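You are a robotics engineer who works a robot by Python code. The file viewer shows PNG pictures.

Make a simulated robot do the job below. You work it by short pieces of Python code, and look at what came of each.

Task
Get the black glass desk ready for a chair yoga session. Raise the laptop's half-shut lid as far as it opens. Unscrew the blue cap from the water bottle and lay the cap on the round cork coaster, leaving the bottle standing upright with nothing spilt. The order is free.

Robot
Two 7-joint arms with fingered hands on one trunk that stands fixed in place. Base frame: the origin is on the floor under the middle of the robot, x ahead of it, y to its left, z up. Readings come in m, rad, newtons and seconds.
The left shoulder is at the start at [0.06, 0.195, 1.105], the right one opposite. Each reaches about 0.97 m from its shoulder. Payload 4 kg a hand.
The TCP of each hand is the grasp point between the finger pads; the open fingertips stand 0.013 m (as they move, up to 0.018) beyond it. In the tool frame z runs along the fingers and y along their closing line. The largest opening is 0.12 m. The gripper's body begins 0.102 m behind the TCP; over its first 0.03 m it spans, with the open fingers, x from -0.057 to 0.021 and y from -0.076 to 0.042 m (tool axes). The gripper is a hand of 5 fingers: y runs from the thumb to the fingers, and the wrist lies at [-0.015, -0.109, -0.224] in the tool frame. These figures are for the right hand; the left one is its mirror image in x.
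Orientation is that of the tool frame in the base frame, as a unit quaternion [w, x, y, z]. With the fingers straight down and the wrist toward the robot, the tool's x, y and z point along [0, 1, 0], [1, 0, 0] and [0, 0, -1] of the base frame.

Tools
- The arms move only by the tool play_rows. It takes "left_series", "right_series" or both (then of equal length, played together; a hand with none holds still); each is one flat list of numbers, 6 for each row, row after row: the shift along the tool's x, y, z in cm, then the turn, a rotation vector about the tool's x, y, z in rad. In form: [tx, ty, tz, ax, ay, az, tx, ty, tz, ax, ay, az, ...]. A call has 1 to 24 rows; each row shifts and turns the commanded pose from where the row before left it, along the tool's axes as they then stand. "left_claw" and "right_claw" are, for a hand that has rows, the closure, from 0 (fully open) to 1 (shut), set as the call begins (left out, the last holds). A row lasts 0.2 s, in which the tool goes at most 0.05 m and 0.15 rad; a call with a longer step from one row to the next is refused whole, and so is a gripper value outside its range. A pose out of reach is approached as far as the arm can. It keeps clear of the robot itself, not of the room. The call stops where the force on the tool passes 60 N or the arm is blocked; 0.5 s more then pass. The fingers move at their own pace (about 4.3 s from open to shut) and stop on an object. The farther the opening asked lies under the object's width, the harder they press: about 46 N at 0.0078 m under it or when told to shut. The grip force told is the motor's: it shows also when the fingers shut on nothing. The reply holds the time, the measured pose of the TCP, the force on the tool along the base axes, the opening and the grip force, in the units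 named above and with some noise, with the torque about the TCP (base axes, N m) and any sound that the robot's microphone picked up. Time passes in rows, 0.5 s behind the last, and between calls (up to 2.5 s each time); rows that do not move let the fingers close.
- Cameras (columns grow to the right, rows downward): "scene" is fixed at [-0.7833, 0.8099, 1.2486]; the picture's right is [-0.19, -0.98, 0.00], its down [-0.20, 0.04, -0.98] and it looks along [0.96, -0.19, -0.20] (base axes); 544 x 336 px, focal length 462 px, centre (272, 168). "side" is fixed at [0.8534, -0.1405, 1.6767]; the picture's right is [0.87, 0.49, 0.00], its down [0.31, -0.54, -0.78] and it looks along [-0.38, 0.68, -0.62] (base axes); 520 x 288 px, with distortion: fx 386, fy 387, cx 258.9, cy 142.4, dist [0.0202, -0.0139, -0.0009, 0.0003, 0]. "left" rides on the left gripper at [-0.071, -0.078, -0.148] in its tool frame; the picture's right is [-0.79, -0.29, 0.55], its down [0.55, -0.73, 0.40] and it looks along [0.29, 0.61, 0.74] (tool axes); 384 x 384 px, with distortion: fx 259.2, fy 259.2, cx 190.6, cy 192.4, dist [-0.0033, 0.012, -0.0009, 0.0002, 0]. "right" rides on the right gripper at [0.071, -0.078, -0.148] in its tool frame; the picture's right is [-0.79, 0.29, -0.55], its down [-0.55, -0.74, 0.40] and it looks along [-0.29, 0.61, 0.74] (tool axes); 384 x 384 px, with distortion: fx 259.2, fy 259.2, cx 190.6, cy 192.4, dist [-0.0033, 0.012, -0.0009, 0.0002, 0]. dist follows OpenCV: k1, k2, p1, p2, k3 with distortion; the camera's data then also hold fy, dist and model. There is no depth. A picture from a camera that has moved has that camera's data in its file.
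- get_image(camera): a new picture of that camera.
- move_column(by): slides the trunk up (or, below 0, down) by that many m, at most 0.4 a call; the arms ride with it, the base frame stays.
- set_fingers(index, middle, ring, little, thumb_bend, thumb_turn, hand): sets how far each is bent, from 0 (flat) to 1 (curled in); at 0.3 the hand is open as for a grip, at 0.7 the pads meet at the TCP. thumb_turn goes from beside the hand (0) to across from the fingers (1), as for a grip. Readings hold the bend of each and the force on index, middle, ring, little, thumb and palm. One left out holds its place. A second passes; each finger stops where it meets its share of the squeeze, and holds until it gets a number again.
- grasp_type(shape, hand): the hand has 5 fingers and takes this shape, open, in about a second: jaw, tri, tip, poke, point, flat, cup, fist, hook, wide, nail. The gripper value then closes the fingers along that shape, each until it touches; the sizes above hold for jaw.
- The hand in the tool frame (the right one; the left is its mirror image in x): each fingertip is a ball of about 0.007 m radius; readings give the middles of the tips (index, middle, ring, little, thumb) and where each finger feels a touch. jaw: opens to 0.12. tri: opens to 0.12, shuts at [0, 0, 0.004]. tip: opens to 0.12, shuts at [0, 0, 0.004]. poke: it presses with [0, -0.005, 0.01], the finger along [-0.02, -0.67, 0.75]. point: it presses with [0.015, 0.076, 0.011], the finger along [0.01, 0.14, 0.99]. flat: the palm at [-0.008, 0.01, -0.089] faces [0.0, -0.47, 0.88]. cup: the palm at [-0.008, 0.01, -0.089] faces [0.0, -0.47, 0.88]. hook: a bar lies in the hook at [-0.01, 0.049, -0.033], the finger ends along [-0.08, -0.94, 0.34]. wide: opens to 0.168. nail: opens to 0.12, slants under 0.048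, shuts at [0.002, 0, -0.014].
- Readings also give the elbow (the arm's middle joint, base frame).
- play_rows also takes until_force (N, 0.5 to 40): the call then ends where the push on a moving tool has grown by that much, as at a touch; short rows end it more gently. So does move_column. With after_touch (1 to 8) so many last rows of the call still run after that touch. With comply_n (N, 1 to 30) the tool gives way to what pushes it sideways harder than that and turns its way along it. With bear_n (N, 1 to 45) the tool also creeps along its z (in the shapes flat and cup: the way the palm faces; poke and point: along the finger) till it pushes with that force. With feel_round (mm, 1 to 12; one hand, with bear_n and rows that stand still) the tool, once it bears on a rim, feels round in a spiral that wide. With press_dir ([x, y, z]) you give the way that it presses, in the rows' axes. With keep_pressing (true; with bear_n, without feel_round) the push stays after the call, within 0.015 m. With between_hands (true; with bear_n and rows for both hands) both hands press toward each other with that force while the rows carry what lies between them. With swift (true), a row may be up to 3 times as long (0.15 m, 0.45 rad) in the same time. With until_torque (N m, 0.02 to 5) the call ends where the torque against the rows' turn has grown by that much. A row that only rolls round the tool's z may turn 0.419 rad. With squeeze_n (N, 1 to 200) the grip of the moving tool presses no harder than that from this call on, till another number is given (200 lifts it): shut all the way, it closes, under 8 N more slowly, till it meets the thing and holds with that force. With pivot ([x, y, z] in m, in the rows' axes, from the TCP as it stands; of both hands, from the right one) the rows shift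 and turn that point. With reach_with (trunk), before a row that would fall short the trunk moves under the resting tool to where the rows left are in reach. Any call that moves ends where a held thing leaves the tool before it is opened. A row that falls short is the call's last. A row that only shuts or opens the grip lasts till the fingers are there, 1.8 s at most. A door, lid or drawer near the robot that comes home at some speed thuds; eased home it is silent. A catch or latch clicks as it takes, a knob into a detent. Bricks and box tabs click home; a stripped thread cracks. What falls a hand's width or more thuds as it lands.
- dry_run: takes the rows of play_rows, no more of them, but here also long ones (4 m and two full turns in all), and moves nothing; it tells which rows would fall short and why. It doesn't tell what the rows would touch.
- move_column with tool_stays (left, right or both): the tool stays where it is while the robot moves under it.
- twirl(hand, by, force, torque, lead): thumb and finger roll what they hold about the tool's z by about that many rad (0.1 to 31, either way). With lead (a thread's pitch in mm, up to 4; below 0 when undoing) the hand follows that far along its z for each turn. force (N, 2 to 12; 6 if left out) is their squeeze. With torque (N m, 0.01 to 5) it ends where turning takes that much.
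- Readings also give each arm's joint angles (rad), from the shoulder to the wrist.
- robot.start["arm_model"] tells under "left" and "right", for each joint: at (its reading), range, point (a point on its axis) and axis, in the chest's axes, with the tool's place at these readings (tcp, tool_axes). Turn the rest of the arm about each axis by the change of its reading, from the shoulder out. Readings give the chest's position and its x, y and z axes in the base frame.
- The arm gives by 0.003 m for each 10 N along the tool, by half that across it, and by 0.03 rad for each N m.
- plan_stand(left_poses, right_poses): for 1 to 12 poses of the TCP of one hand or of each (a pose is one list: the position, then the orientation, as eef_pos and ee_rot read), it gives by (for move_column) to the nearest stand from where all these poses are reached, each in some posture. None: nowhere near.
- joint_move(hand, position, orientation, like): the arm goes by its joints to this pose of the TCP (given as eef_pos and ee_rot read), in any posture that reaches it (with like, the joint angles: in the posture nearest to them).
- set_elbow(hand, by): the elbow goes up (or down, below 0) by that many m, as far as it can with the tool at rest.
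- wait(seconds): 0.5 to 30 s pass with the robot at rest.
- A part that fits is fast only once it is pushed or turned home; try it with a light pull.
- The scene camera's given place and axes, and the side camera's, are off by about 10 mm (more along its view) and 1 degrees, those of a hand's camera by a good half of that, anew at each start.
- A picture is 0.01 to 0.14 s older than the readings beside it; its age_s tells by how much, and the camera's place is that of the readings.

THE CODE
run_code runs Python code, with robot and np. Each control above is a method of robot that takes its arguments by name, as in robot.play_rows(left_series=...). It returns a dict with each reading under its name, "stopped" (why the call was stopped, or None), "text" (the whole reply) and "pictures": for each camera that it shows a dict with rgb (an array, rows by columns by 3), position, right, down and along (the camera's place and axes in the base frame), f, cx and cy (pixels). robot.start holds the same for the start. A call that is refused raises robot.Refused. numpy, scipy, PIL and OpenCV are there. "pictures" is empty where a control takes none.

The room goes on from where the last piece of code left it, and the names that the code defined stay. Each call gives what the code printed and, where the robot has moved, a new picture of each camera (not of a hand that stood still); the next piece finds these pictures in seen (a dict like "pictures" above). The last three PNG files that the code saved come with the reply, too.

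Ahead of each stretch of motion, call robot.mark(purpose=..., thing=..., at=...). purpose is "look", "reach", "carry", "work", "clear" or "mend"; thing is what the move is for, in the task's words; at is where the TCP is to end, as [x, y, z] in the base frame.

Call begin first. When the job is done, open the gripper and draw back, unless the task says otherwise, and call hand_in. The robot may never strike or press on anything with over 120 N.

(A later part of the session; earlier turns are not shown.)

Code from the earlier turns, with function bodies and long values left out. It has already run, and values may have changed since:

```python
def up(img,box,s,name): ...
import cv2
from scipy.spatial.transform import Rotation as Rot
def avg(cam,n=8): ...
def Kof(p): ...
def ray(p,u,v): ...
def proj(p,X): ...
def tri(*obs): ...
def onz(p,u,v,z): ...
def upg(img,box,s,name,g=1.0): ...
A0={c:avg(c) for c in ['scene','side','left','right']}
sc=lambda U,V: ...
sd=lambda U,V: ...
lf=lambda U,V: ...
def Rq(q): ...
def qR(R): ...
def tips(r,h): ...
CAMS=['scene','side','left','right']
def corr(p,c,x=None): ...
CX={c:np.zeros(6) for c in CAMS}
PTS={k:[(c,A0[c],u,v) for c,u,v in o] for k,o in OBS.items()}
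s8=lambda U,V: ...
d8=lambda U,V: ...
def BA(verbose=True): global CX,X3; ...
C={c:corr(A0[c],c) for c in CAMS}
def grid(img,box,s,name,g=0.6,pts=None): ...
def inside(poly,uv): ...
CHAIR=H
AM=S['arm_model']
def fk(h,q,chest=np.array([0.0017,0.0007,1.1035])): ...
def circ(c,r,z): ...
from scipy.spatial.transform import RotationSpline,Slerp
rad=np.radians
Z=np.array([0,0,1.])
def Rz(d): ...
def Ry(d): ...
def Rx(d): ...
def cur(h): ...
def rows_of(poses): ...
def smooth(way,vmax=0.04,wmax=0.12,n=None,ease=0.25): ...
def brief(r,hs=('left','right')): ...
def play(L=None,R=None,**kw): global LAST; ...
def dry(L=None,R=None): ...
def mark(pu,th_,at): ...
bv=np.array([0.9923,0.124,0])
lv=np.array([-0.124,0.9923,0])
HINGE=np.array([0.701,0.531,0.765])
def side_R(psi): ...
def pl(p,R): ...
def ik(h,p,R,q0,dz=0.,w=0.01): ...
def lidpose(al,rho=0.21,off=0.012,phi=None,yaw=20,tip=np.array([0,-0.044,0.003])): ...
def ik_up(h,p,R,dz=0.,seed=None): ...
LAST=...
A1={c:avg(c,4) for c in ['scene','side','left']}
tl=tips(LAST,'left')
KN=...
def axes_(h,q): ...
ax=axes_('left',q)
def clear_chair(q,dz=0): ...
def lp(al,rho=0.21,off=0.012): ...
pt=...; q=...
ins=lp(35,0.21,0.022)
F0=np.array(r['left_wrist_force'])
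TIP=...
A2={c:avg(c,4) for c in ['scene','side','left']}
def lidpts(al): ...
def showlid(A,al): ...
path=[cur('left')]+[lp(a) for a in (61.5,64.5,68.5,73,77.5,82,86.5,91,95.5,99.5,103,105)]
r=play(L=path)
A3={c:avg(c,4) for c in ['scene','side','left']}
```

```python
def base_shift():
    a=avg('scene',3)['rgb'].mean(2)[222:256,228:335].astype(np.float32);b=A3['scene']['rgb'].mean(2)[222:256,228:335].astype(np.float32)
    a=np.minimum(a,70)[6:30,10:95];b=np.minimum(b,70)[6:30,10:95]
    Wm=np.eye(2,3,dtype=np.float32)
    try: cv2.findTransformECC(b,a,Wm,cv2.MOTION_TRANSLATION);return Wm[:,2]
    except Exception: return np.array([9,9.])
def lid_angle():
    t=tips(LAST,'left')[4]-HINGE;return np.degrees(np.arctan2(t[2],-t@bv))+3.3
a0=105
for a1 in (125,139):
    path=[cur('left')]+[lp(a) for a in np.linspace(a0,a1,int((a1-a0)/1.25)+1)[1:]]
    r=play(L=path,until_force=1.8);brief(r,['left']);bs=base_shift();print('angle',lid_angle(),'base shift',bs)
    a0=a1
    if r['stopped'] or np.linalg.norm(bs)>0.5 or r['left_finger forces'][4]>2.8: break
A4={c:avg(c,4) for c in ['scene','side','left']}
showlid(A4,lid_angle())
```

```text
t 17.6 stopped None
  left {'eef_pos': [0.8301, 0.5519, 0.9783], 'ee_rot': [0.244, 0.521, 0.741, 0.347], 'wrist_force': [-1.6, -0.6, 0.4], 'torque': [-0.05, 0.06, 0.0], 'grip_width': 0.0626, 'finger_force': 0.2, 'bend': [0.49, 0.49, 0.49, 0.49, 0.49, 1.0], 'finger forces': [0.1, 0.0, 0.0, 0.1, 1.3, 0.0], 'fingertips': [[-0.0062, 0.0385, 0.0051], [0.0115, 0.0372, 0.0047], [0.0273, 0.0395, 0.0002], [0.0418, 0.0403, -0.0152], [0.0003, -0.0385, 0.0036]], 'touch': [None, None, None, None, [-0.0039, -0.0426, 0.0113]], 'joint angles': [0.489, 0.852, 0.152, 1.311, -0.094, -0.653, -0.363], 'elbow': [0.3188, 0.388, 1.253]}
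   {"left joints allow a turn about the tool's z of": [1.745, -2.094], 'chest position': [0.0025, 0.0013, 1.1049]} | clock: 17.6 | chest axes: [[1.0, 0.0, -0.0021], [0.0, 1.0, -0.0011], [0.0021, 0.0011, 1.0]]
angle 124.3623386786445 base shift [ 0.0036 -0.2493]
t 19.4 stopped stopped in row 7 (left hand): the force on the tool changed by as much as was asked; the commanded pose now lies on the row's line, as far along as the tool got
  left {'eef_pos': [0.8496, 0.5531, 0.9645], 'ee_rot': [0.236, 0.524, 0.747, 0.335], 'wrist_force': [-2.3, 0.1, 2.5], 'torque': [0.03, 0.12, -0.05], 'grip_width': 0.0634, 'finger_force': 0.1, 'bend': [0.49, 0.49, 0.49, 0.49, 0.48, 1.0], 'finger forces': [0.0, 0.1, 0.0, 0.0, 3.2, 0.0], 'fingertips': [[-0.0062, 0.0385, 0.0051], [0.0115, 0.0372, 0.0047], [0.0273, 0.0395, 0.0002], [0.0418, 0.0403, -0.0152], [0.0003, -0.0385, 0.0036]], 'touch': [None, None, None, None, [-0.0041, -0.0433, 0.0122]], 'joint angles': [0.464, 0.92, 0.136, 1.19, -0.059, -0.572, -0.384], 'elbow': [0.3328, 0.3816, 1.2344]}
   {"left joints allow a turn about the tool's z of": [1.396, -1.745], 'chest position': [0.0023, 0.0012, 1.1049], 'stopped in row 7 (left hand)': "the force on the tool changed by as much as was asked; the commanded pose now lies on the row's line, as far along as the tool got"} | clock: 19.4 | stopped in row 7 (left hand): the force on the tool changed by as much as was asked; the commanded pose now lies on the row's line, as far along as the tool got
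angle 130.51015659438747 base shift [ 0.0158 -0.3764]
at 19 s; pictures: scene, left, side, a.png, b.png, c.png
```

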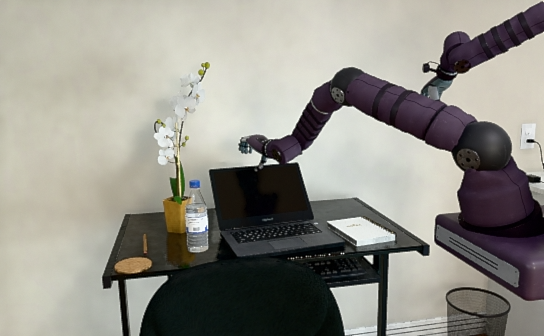

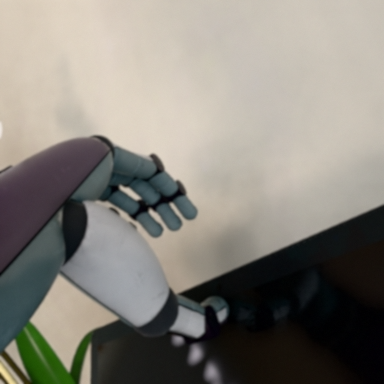

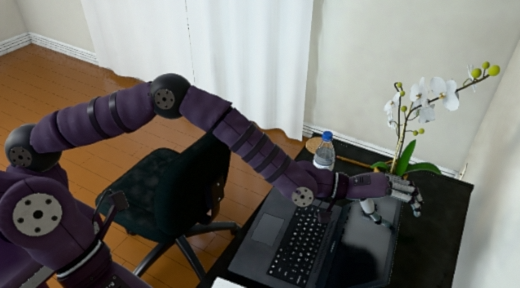

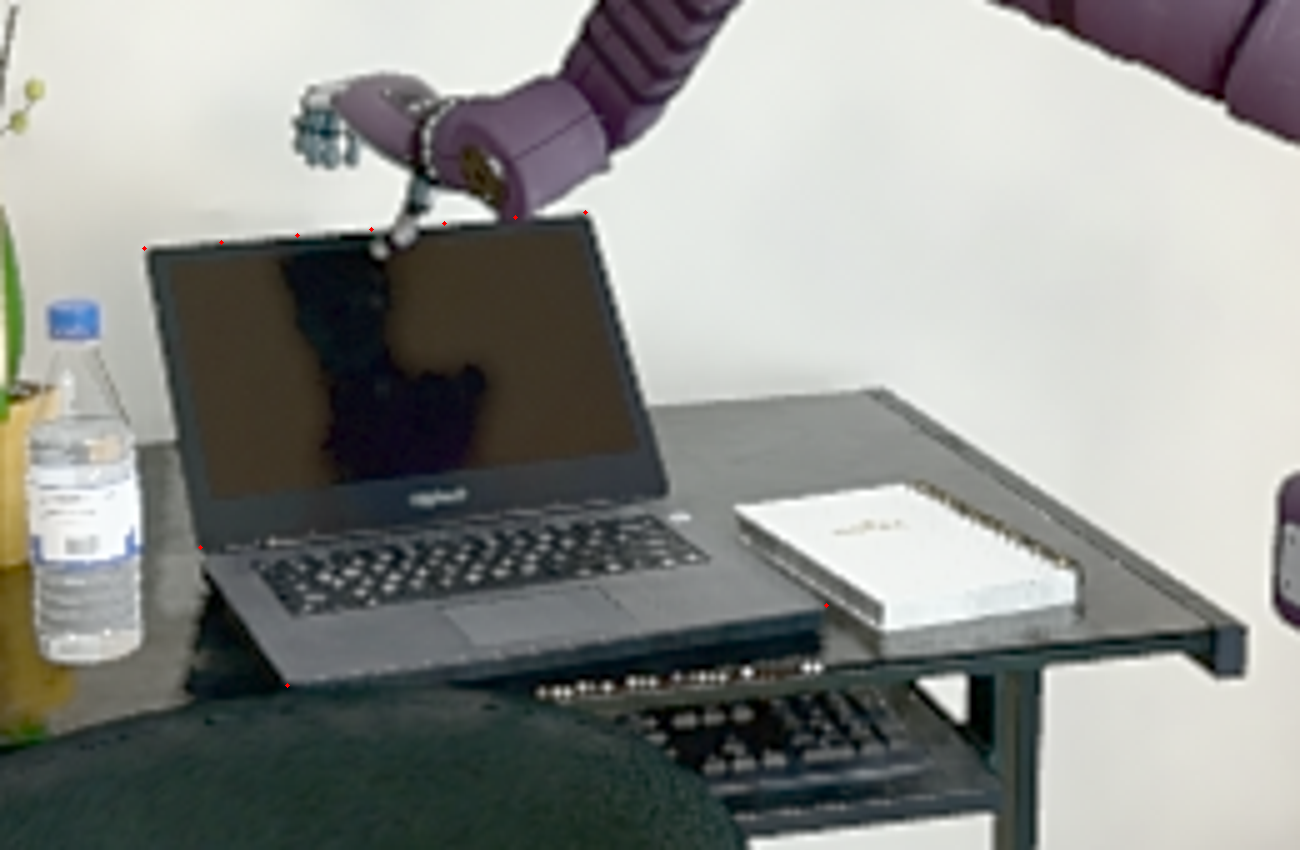

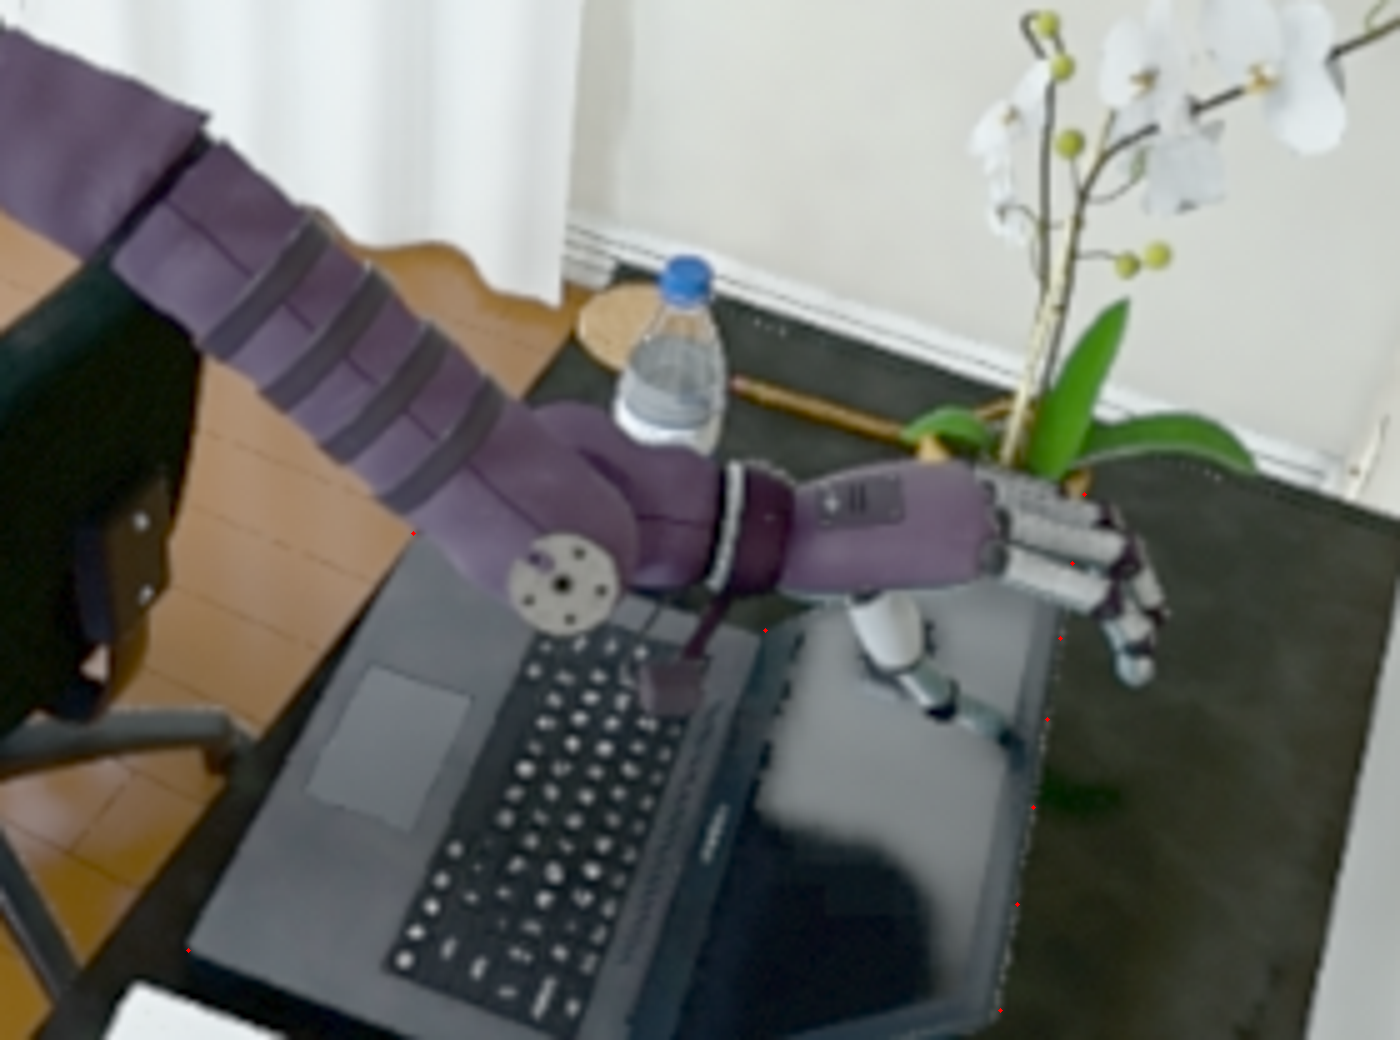

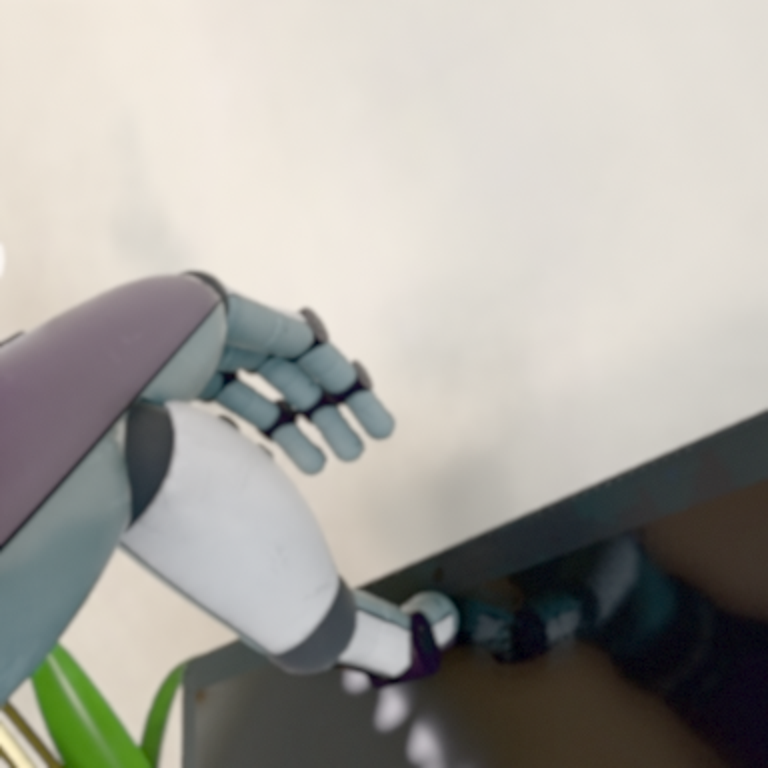

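```python
p,R=cur('left');a=rad(130.5);n=np.sin(a)*bv+np.cos(a)*Z
r=play(L=[(p+n*0.001*i,R) for i in range(4)],until_force=2.5);brief(r,['left']);print(lid_angle(),base_shift())
A5={c:avg(c,4) for c in ['scene','side','left']}
d=np.abs(A5['scene']['rgb']-A4['scene']['rgb'])*8
grid(d,(180,120,440,290),4,'a.png',1)
d=np.abs(A5['side']['rgb']-A4['side']['rgb'])*8
grid(d,(190,80,470,288),4,'b.png',1)
```

```text
t 20.4 stopped None
  left {'eef_pos': [0.8503, 0.5538, 0.9641], 'ee_rot': [0.235, 0.525, 0.748, 0.332], 'wrist_force': [-3.2, -1.1, 0.9], 'torque': [-0.03, 0.15, -0.05], 'grip_width': 0.0618, 'finger_force': 0.1, 'bend': [0.49, 0.49, 0.49, 0.49, 0.49, 1.0], 'finger forces': [0.1, 0.0, 0.1, 0.0, 3.5, 0.0], 'fingertips': [[-0.0062, 0.0385, 0.0051], [0.0115, 0.0372, 0.0047], [0.0273, 0.0395, 0.0002], [0.0418, 0.0403, -0.0152], [-0.0003, -0.038, 0.0041]], 'touch': [None, None, None, None, [-0.0045, -0.0423, 0.0129]], 'joint angles': [0.461, 0.923, 0.134, 1.18, -0.054, -0.56, -0.387], 'elbow': [0.3328, 0.3823, 1.2338]}
   {"left joints allow a turn about the tool's z of": [1.396, -1.745], 'chest position': [0.0023, 0.0013, 1.1049]} | clock: 20.4 | chest axes: [[1.0, 0.0001, -0.002], [-0.0001, 1.0, -0.001], [0.002, 0.001, 1.0]]
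130.84635836363472 [-0.1038 -0.6204]
at 20 s; pictures: scene, side, a.png, b.png
```

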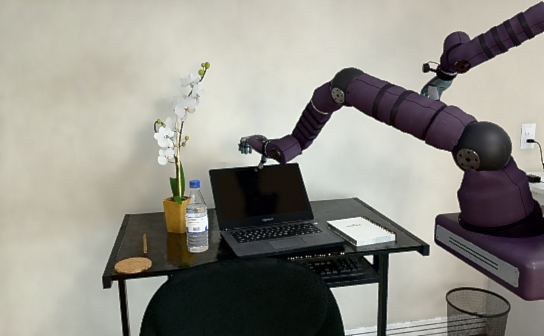

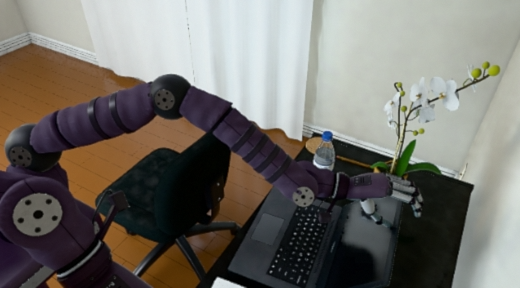

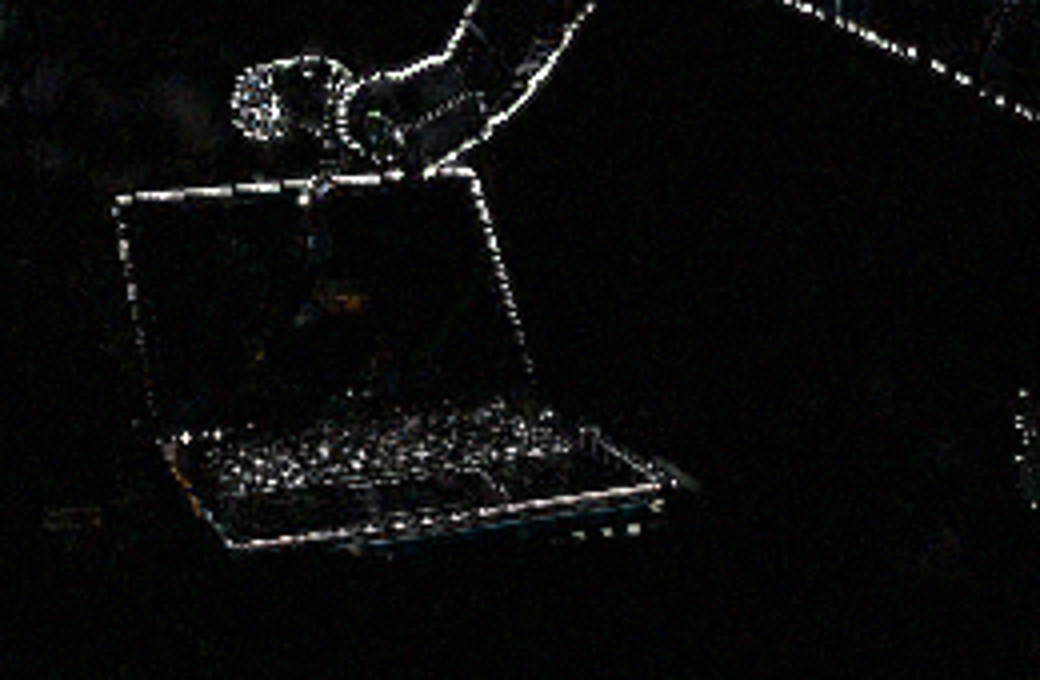

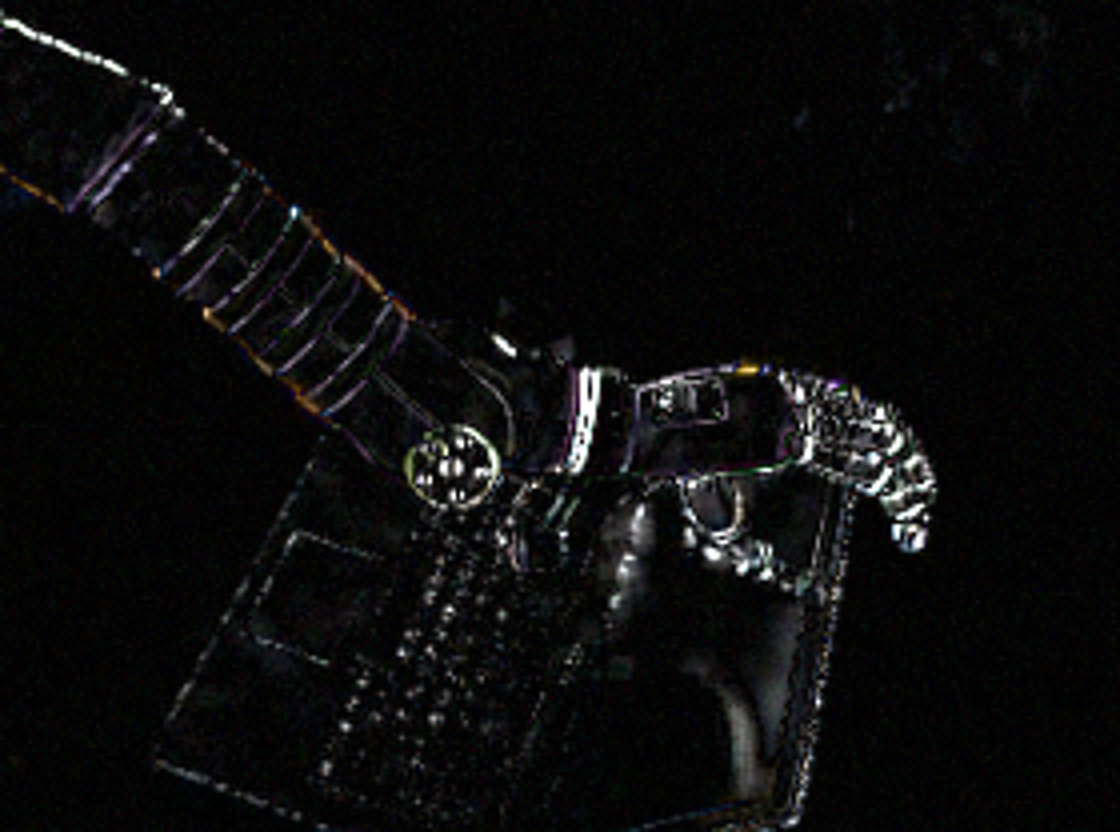

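```python
PTS['capmid']=[('scene',A0['scene'],150+538/12,165+229/12),('side',A0['side'],290+447/12,120+193/12),('left',A2['left'],119.5/2,722/2)]
BA(False);C={c:corr(A0[c],c) for c in CAMS};print(X3['capmid'],X3['captop'],X3['deskFL'],X3['coaster'],X3['nbFL'],CX)
B=X3['capmid'][:2]
PSI=22
Rg=side_R(PSI);pg=np.r_[B,0.858]-Rg@np.array([0,0.002,-0.027]);print(pg)
p,R=cur('left')
sl=Slerp([0,1],Rot.from_matrix([R,Rg]))
way=[(p,R),(p+np.array([-.05,0,.04]),sl(0.1).as_matrix()),(np.array([0.665,0.645,1.05]),sl(0.65).as_matrix()),(np.r_[pg[:2]+[0.003,-0.01],1.04],sl(0.98).as_matrix()),(np.r_[pg[:2],1.01],Rg)]
path=smooth(way);print(len(path))
q=np.array(LAST['left_joint angles'])
HP=np.array([[-.0065,.067,.005],[.011,.075,0],[.028,.075,0],[.0425,.07,-.018],[.05,.05,-.05],[.045,.02,-.09],[.04,-.02,-.12],[0,-.066,0],[-.077,-.087,-.166]])
for p_,R_ in path:
    q,e,pt=ik('left',p_,R_,q);hp=p_+HP@R_.T
    print(p_,q.round(2),round(e,4),np.linalg.norm(hp-X3['captop'],axis=1).min().round(3))
qq=q.copy();print('grasp',clear_chair(q,-0.152),fk('left',q)[2][[3,5]]-[0,0,.152])
print(dry(L=path))
```

```text
[0.5713 0.7756 0.9518] [0.5731 0.7748 0.9598] [0.4372 1.0339 0.7432] [0.4814 0.959  0.7513] [0.4721 0.301  0.761 ] {'scene': array([ 0.0071,  0.0035,  0.0206, -0.0025, -0.0114, -0.0082]), 'side': array([-0.0029, -0.0001, -0.0089, -0.0053,  0.0012, -0.0034]), 'left': array([ 0.0001,  0.0005,  0.0011, -0.0013, -0.0047, -0.0129]), 'right': array([-0.0036,  0.0008, -0.0005,  0.0003,  0.0017,  0.0014])}
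[0.5971 0.7838 0.858 ]
22
[0.8503 0.5538 0.9641] [ 0.46  0.93  0.14  1.17 -0.06 -0.56 -0.38] 0.0 0.283
[0.8475 0.5538 0.9664] [ 0.47  0.92  0.14  1.19 -0.06 -0.57 -0.38] 0.0 0.282
[0.8393 0.5538 0.9736] [ 0.48  0.89  0.15  1.24 -0.05 -0.59 -0.36] 0.0 0.278
[0.8257 0.5538 0.9855] [ 0.49  0.83  0.16  1.31 -0.04 -0.63 -0.34] 0.0 0.272
[0.8059 0.5538 1.001 ] [ 0.52  0.77  0.18  1.42 -0.02 -0.7  -0.3 ] 0.0 0.265
[0.7848 0.5548 1.0113] [ 0.55  0.72  0.21  1.52 -0.02 -0.78 -0.22] 0.0 0.255
[0.7642 0.5597 1.0208] [ 0.6   0.68  0.24  1.6  -0.02 -0.87 -0.13] 0.0 0.24
[0.7464 0.5676 1.0288] [ 0.64  0.65  0.26  1.65 -0.01 -0.94 -0.04] 0.0 0.224
[0.7305 0.5779 1.0354] [ 0.67  0.63  0.28  1.69  0.   -1.    0.05] 0.0 0.204
[0.7159 0.5901 1.0408] [ 0.71  0.62  0.31  1.71  0.02 -1.04  0.13] 0.0 0.185
[0.7019 0.6039 1.045 ] [ 0.75  0.61  0.33  1.73  0.05 -1.08  0.22] 0.0 0.165
[0.688  0.6189 1.048 ] [ 0.78  0.61  0.35  1.74  0.07 -1.1   0.31] 0.0 0.146
[0.6738 0.6351 1.0497] [ 0.82  0.61  0.36  1.74  0.11 -1.12  0.39] 0.0 0.126
[0.6588 0.6527 1.05  ] [ 0.85  0.6   0.38  1.74  0.14 -1.12  0.47] 0.0 0.107
[0.6446 0.6753 1.0495] [ 0.89  0.61  0.4   1.72  0.17 -1.12  0.56] 0.0 0.087
[0.6311 0.701  1.0485] [ 0.94  0.62  0.41  1.69  0.19 -1.1   0.65] 0.0 0.069
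[0.6183 0.7285 1.0467] [ 0.98  0.63  0.43  1.65  0.21 -1.07  0.73] 0.0 0.056
[0.6078 0.7532 1.0441] [ 1.01  0.65  0.44  1.6   0.23 -1.04  0.8 ] 0.0 0.054
[0.6002 0.7736 1.0401] [ 1.04  0.67  0.46  1.56  0.24 -1.01  0.85] 0.0 0.058
[0.598  0.7806 1.0241] [ 1.05  0.71  0.46  1.53  0.23 -1.01  0.88] 0.0 0.055
[0.5973 0.783  1.0135] [ 1.05  0.73  0.45  1.52  0.21 -1.02  0.89] 0.0 0.055
[0.5971 0.7838 1.01  ] [ 1.05  0.74  0.45  1.52  0.21 -1.02  0.89] 0.0 0.055
grasp (np.float64(0.037), np.float64(0.758), np.float64(0.059)) [[0.2056 0.4825 1.099 ]
 [0.4304 0.5993 0.843 ]]
every row is in reach
left fingertips at the last pose, as now bent (base frame): [[0.587, 0.82, 1.015], [0.587, 0.82, 0.998], [0.582, 0.819, 0.982], [0.568, 0.816, 0.967], [0.616, 0.748, 1.009]]
at 20 s; pictures: scene, side
```

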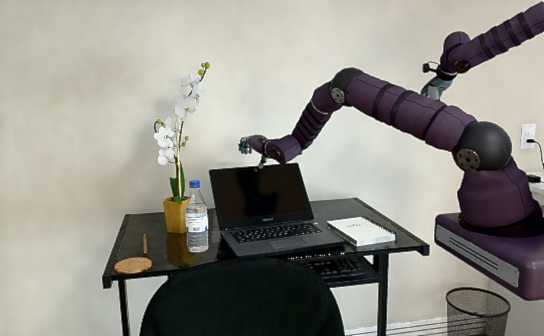

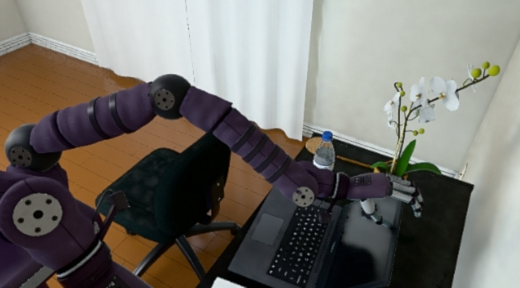

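```python
def clear_chair(q,dz=0):
    _,_,pt=fk('left',q,np.array([0.0017,0.0007,1.1035+dz]));a=axes_('left',q)[5]
    D=CHAIR-pt[5];s=D@a;r=np.linalg.norm(D-np.outer(s,a),axis=1)
    d=np.hypot(np.maximum(abs(s+.033)-.078,0),np.maximum(r-.047,0)).min()
    low=pt[5][2]+min(.045*a[2],-.11*a[2])-.047*np.sqrt(1-a[2]**2)
    fa=min(np.linalg.norm(CHAIR-x,axis=1).min() for x in np.vstack([np.linspace(pt[3],pt[5],8),np.linspace(pt[1],pt[3],8)]))-.06
    return np.array([d,low,fa]).round(3)
print(clear_chair(qq,-0.152))
mark('reach','water bottle',pg)
r=play(L=path,left_claw=0.0);brief(r,['left'])
A6={c:avg(c,4) for c in ['scene','side','left']}
def botpts(B,z0=0.742): return np.vstack([circ(B,.0155,z0+.217),circ(B,.0155,z0+.2),circ(B,.033,z0+.128),circ(B,.032,z0+.005)])
grid(A6['scene']['rgb'],(100,110,400,290),5,'a.png',0.6,proj(C['scene'],np.vstack([lidpts(130),botpts(B),tips(LAST,'left')])))
grid(A6['side']['rgb'],(190,80,470,288),5,'b.png',0.6,proj(C['side'],np.vstack([lidpts(130),botpts(B),tips(LAST,'left')])))
grid(A6['left']['rgb'],(0,0,384,384),3,'c.png',0.6,proj(corr(A6['left'],'left'),botpts(B)))
```

```text
[0.061 0.778 0.059]
t 25.0 stopped None
  left {'eef_pos': [0.5979, 0.7839, 1.0107], 'ee_rot': [0.694, -0.134, 0.694, 0.138], 'wrist_force': [0.5, -0.7, -0.2], 'torque': [0.02, -0.01, 0.01], 'grip_width': 0.114, 'finger_force': 0.0, 'bend': [0.3, 0.3, 0.3, 0.33, 0.19, 0.97], 'finger forces': [0.0, 0.0, 0.0, 0.0, 0.1, 0.0], 'fingertips': [[-0.0057, 0.0669, 0.0043], [0.0111, 0.0669, 0.0048], [0.0276, 0.0675, 0.0], [0.043, 0.0649, -0.0161], [0.0, -0.0673, 0.0011]], 'joint angles': [1.049, 0.738, 0.45, 1.524, 0.213, -1.035, 0.894], 'elbow': [0.2057, 0.4799, 1.2504]}
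   {"left joints allow a turn about the tool's z of": [6.283, -1.047], 'chest position': [0.002, 0.0019, 1.1048]} | clock: 25.0 | chest axes: [[1.0, 0.0, -0.0017], [0.0, 1.0, -0.0016], [0.0017, 0.0016, 1.0]]
at 25 s; pictures: scene, left, side, a.png, b.png, c.png
```

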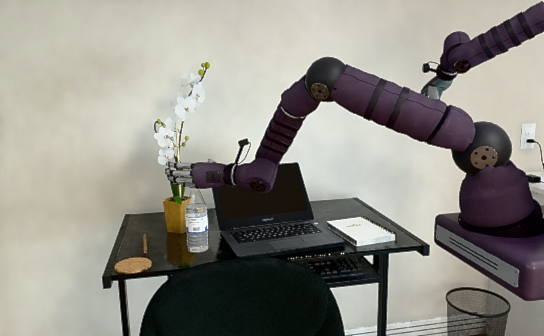

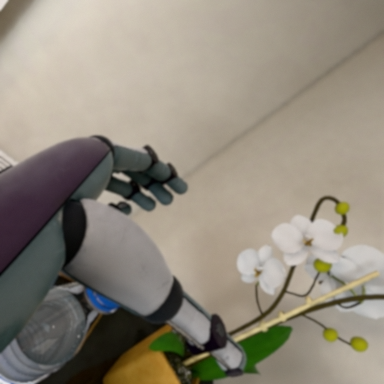

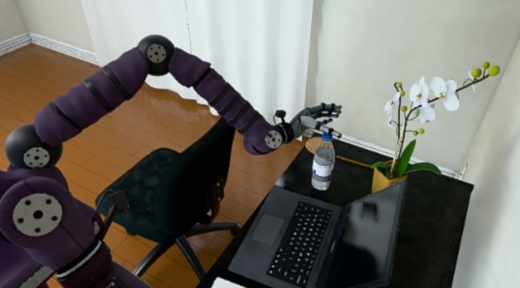

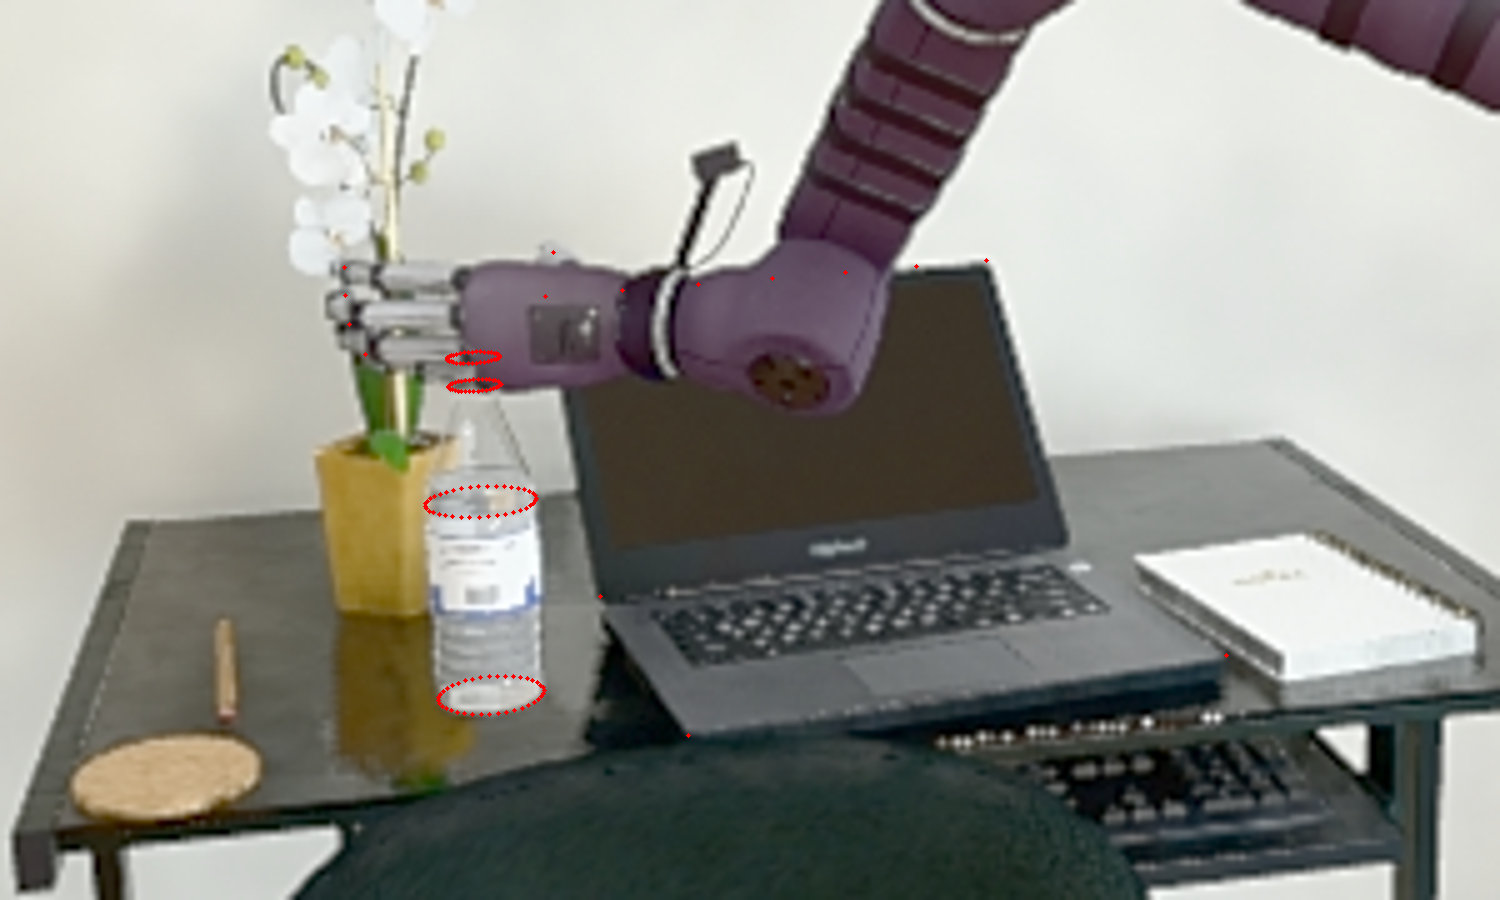

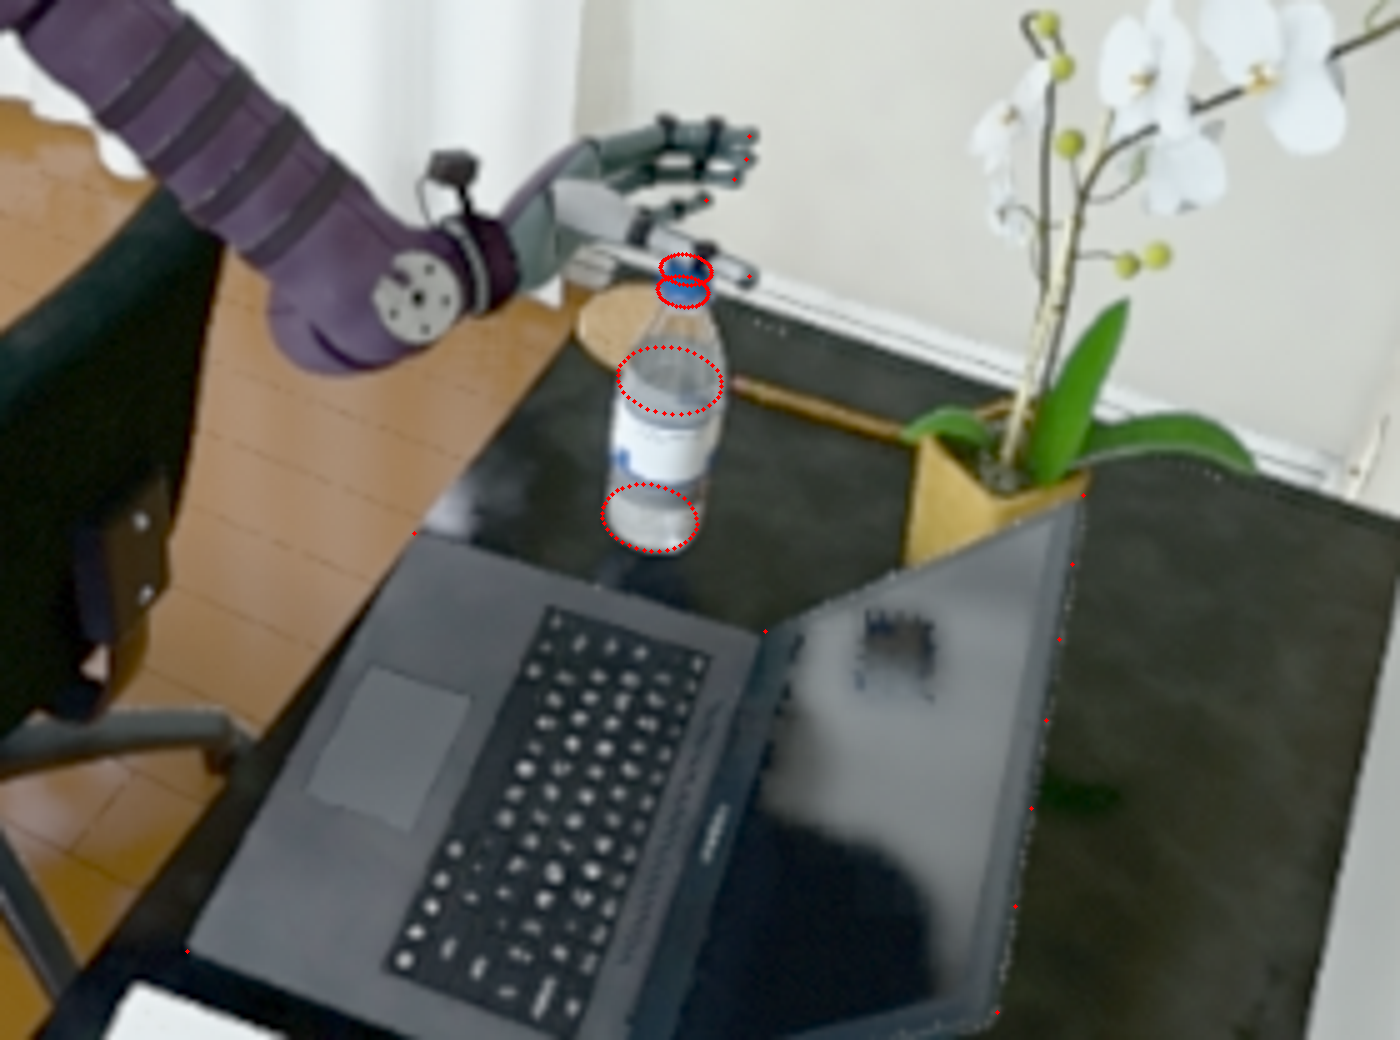

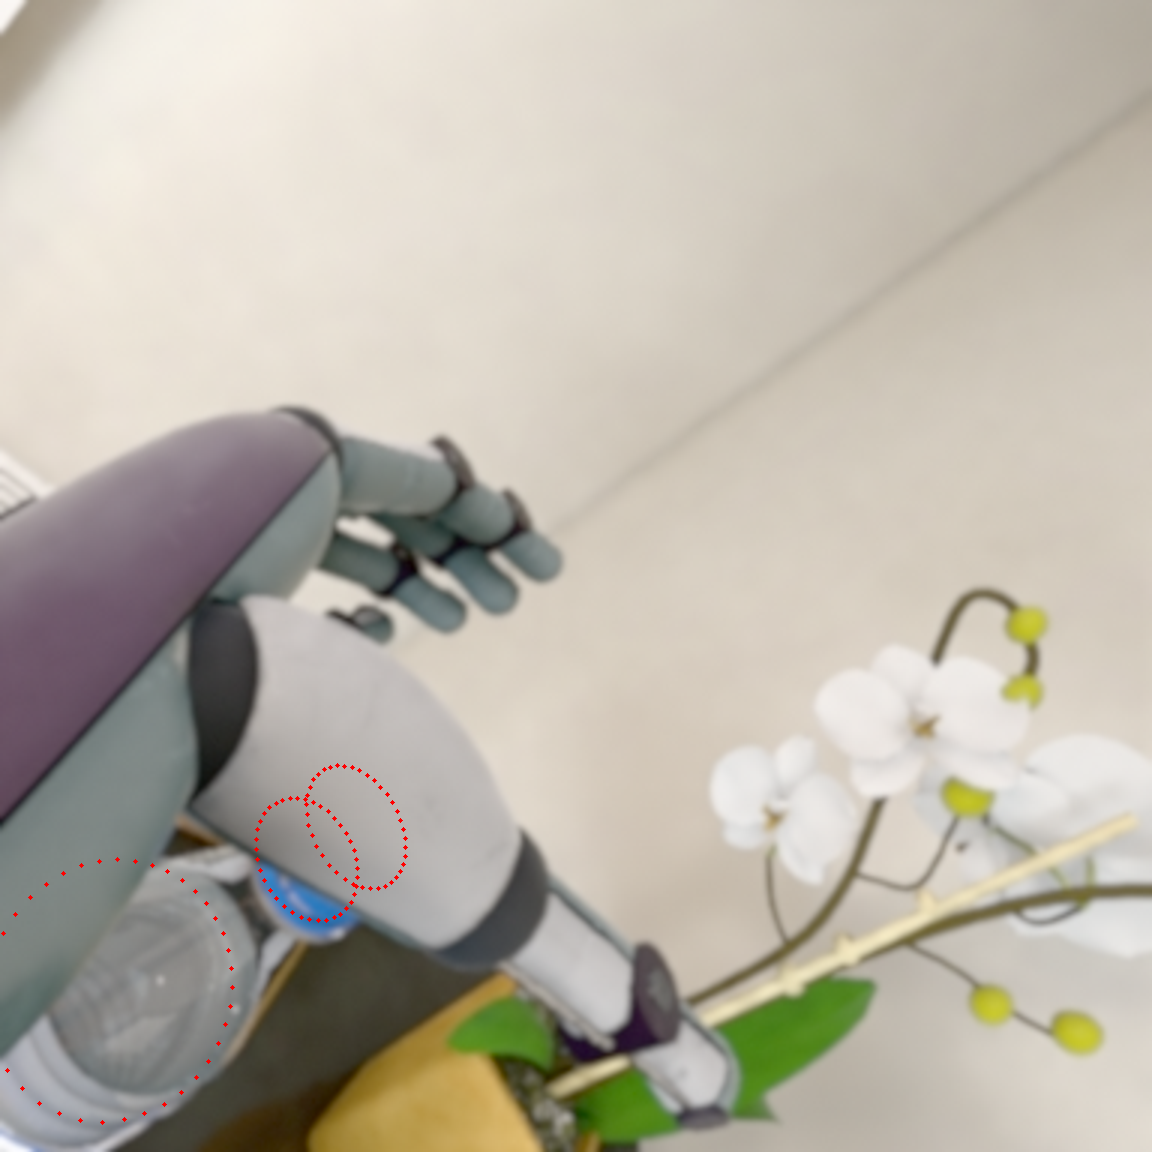

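```python
LAST=r=robot.move_column(by=-0.153,tool_stays='right');brief(r)
A7={c:avg(c,4) for c in ['scene','side','left']}
grid(A7['scene']['rgb'],(100,110,400,290),5,'a.png',0.6,proj(C['scene'],np.vstack([botpts(B),tips(LAST,'left')])))
grid(A7['side']['rgb'],(220,100,400,240),8,'b.png',0.6,proj(C['side'],np.vstack([botpts(B),tips(LAST,'left')])))
grid(A7['left']['rgb'],(0,0,384,384),3,'c.png',0.8,proj(corr(A7['left'],'left'),botpts(B)))
```

```text
t 30.2 stopped None
  left {'eef_pos': [0.596, 0.785, 0.8562], 'ee_rot': [0.696, -0.136, 0.691, 0.137], 'wrist_force': [0.4, -0.8, -0.3], 'torque': [0.01, -0.01, 0.02], 'grip_width': 0.114, 'finger_force': 0.2, 'bend': [0.3, 0.3, 0.3, 0.33, 0.19, 0.97], 'finger forces': [0.0, 0.0, 0.1, 0.0, 0.0, 0.0], 'fingertips': [[-0.0057, 0.0669, 0.0043], [0.0111, 0.0669, 0.0048], [0.0276, 0.0675, 0.0], [0.043, 0.0649, -0.0161], [0.0, -0.0673, 0.0011]], 'joint angles': [1.054, 0.738, 0.457, 1.524, 0.209, -1.037, 0.899], 'elbow': [0.2023, 0.4821, 1.1016]}
  right {'eef_pos': [0.5919, 0.0043, 1.111], 'ee_rot': [0.0, 0.707, 0.707, -0.002], 'wrist_force': [0.3, 1.0, 0.0], 'torque': [-0.01, 0.01, 0.04], 'grip_width': 0.1197, 'finger_force': 0.1, 'bend': [0.3, 0.3, 0.3, 0.3, 0.3, 0.97], 'finger forces': [0.0, 0.0, 0.1, 0.1, 0.1, 0.0], 'fingertips': [[0.0068, 0.0676, 0.0056], [-0.0109, 0.0673, 0.0047], [-0.0281, 0.0685, 0.0003], [-0.0434, 0.069, -0.0177], [0.0002, -0.0672, 0.0014]], 'joint angles': [-0.593, 0.342, 0.155, 1.513, -0.808, 1.107, 0.925], 'elbow': [0.1827, -0.2191, 1.2824]}
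   {'chest position': [0.0017, 0.0005, 0.9503]} | clock: 30.2 | chest axes: [[1.0, 0.0, -0.0017], [0.0, 1.0, -0.0016], [0.0017, 0.0016, 1.0]]
at 30 s; pictures: scene, left, side, a.png, b.png, c.png
```

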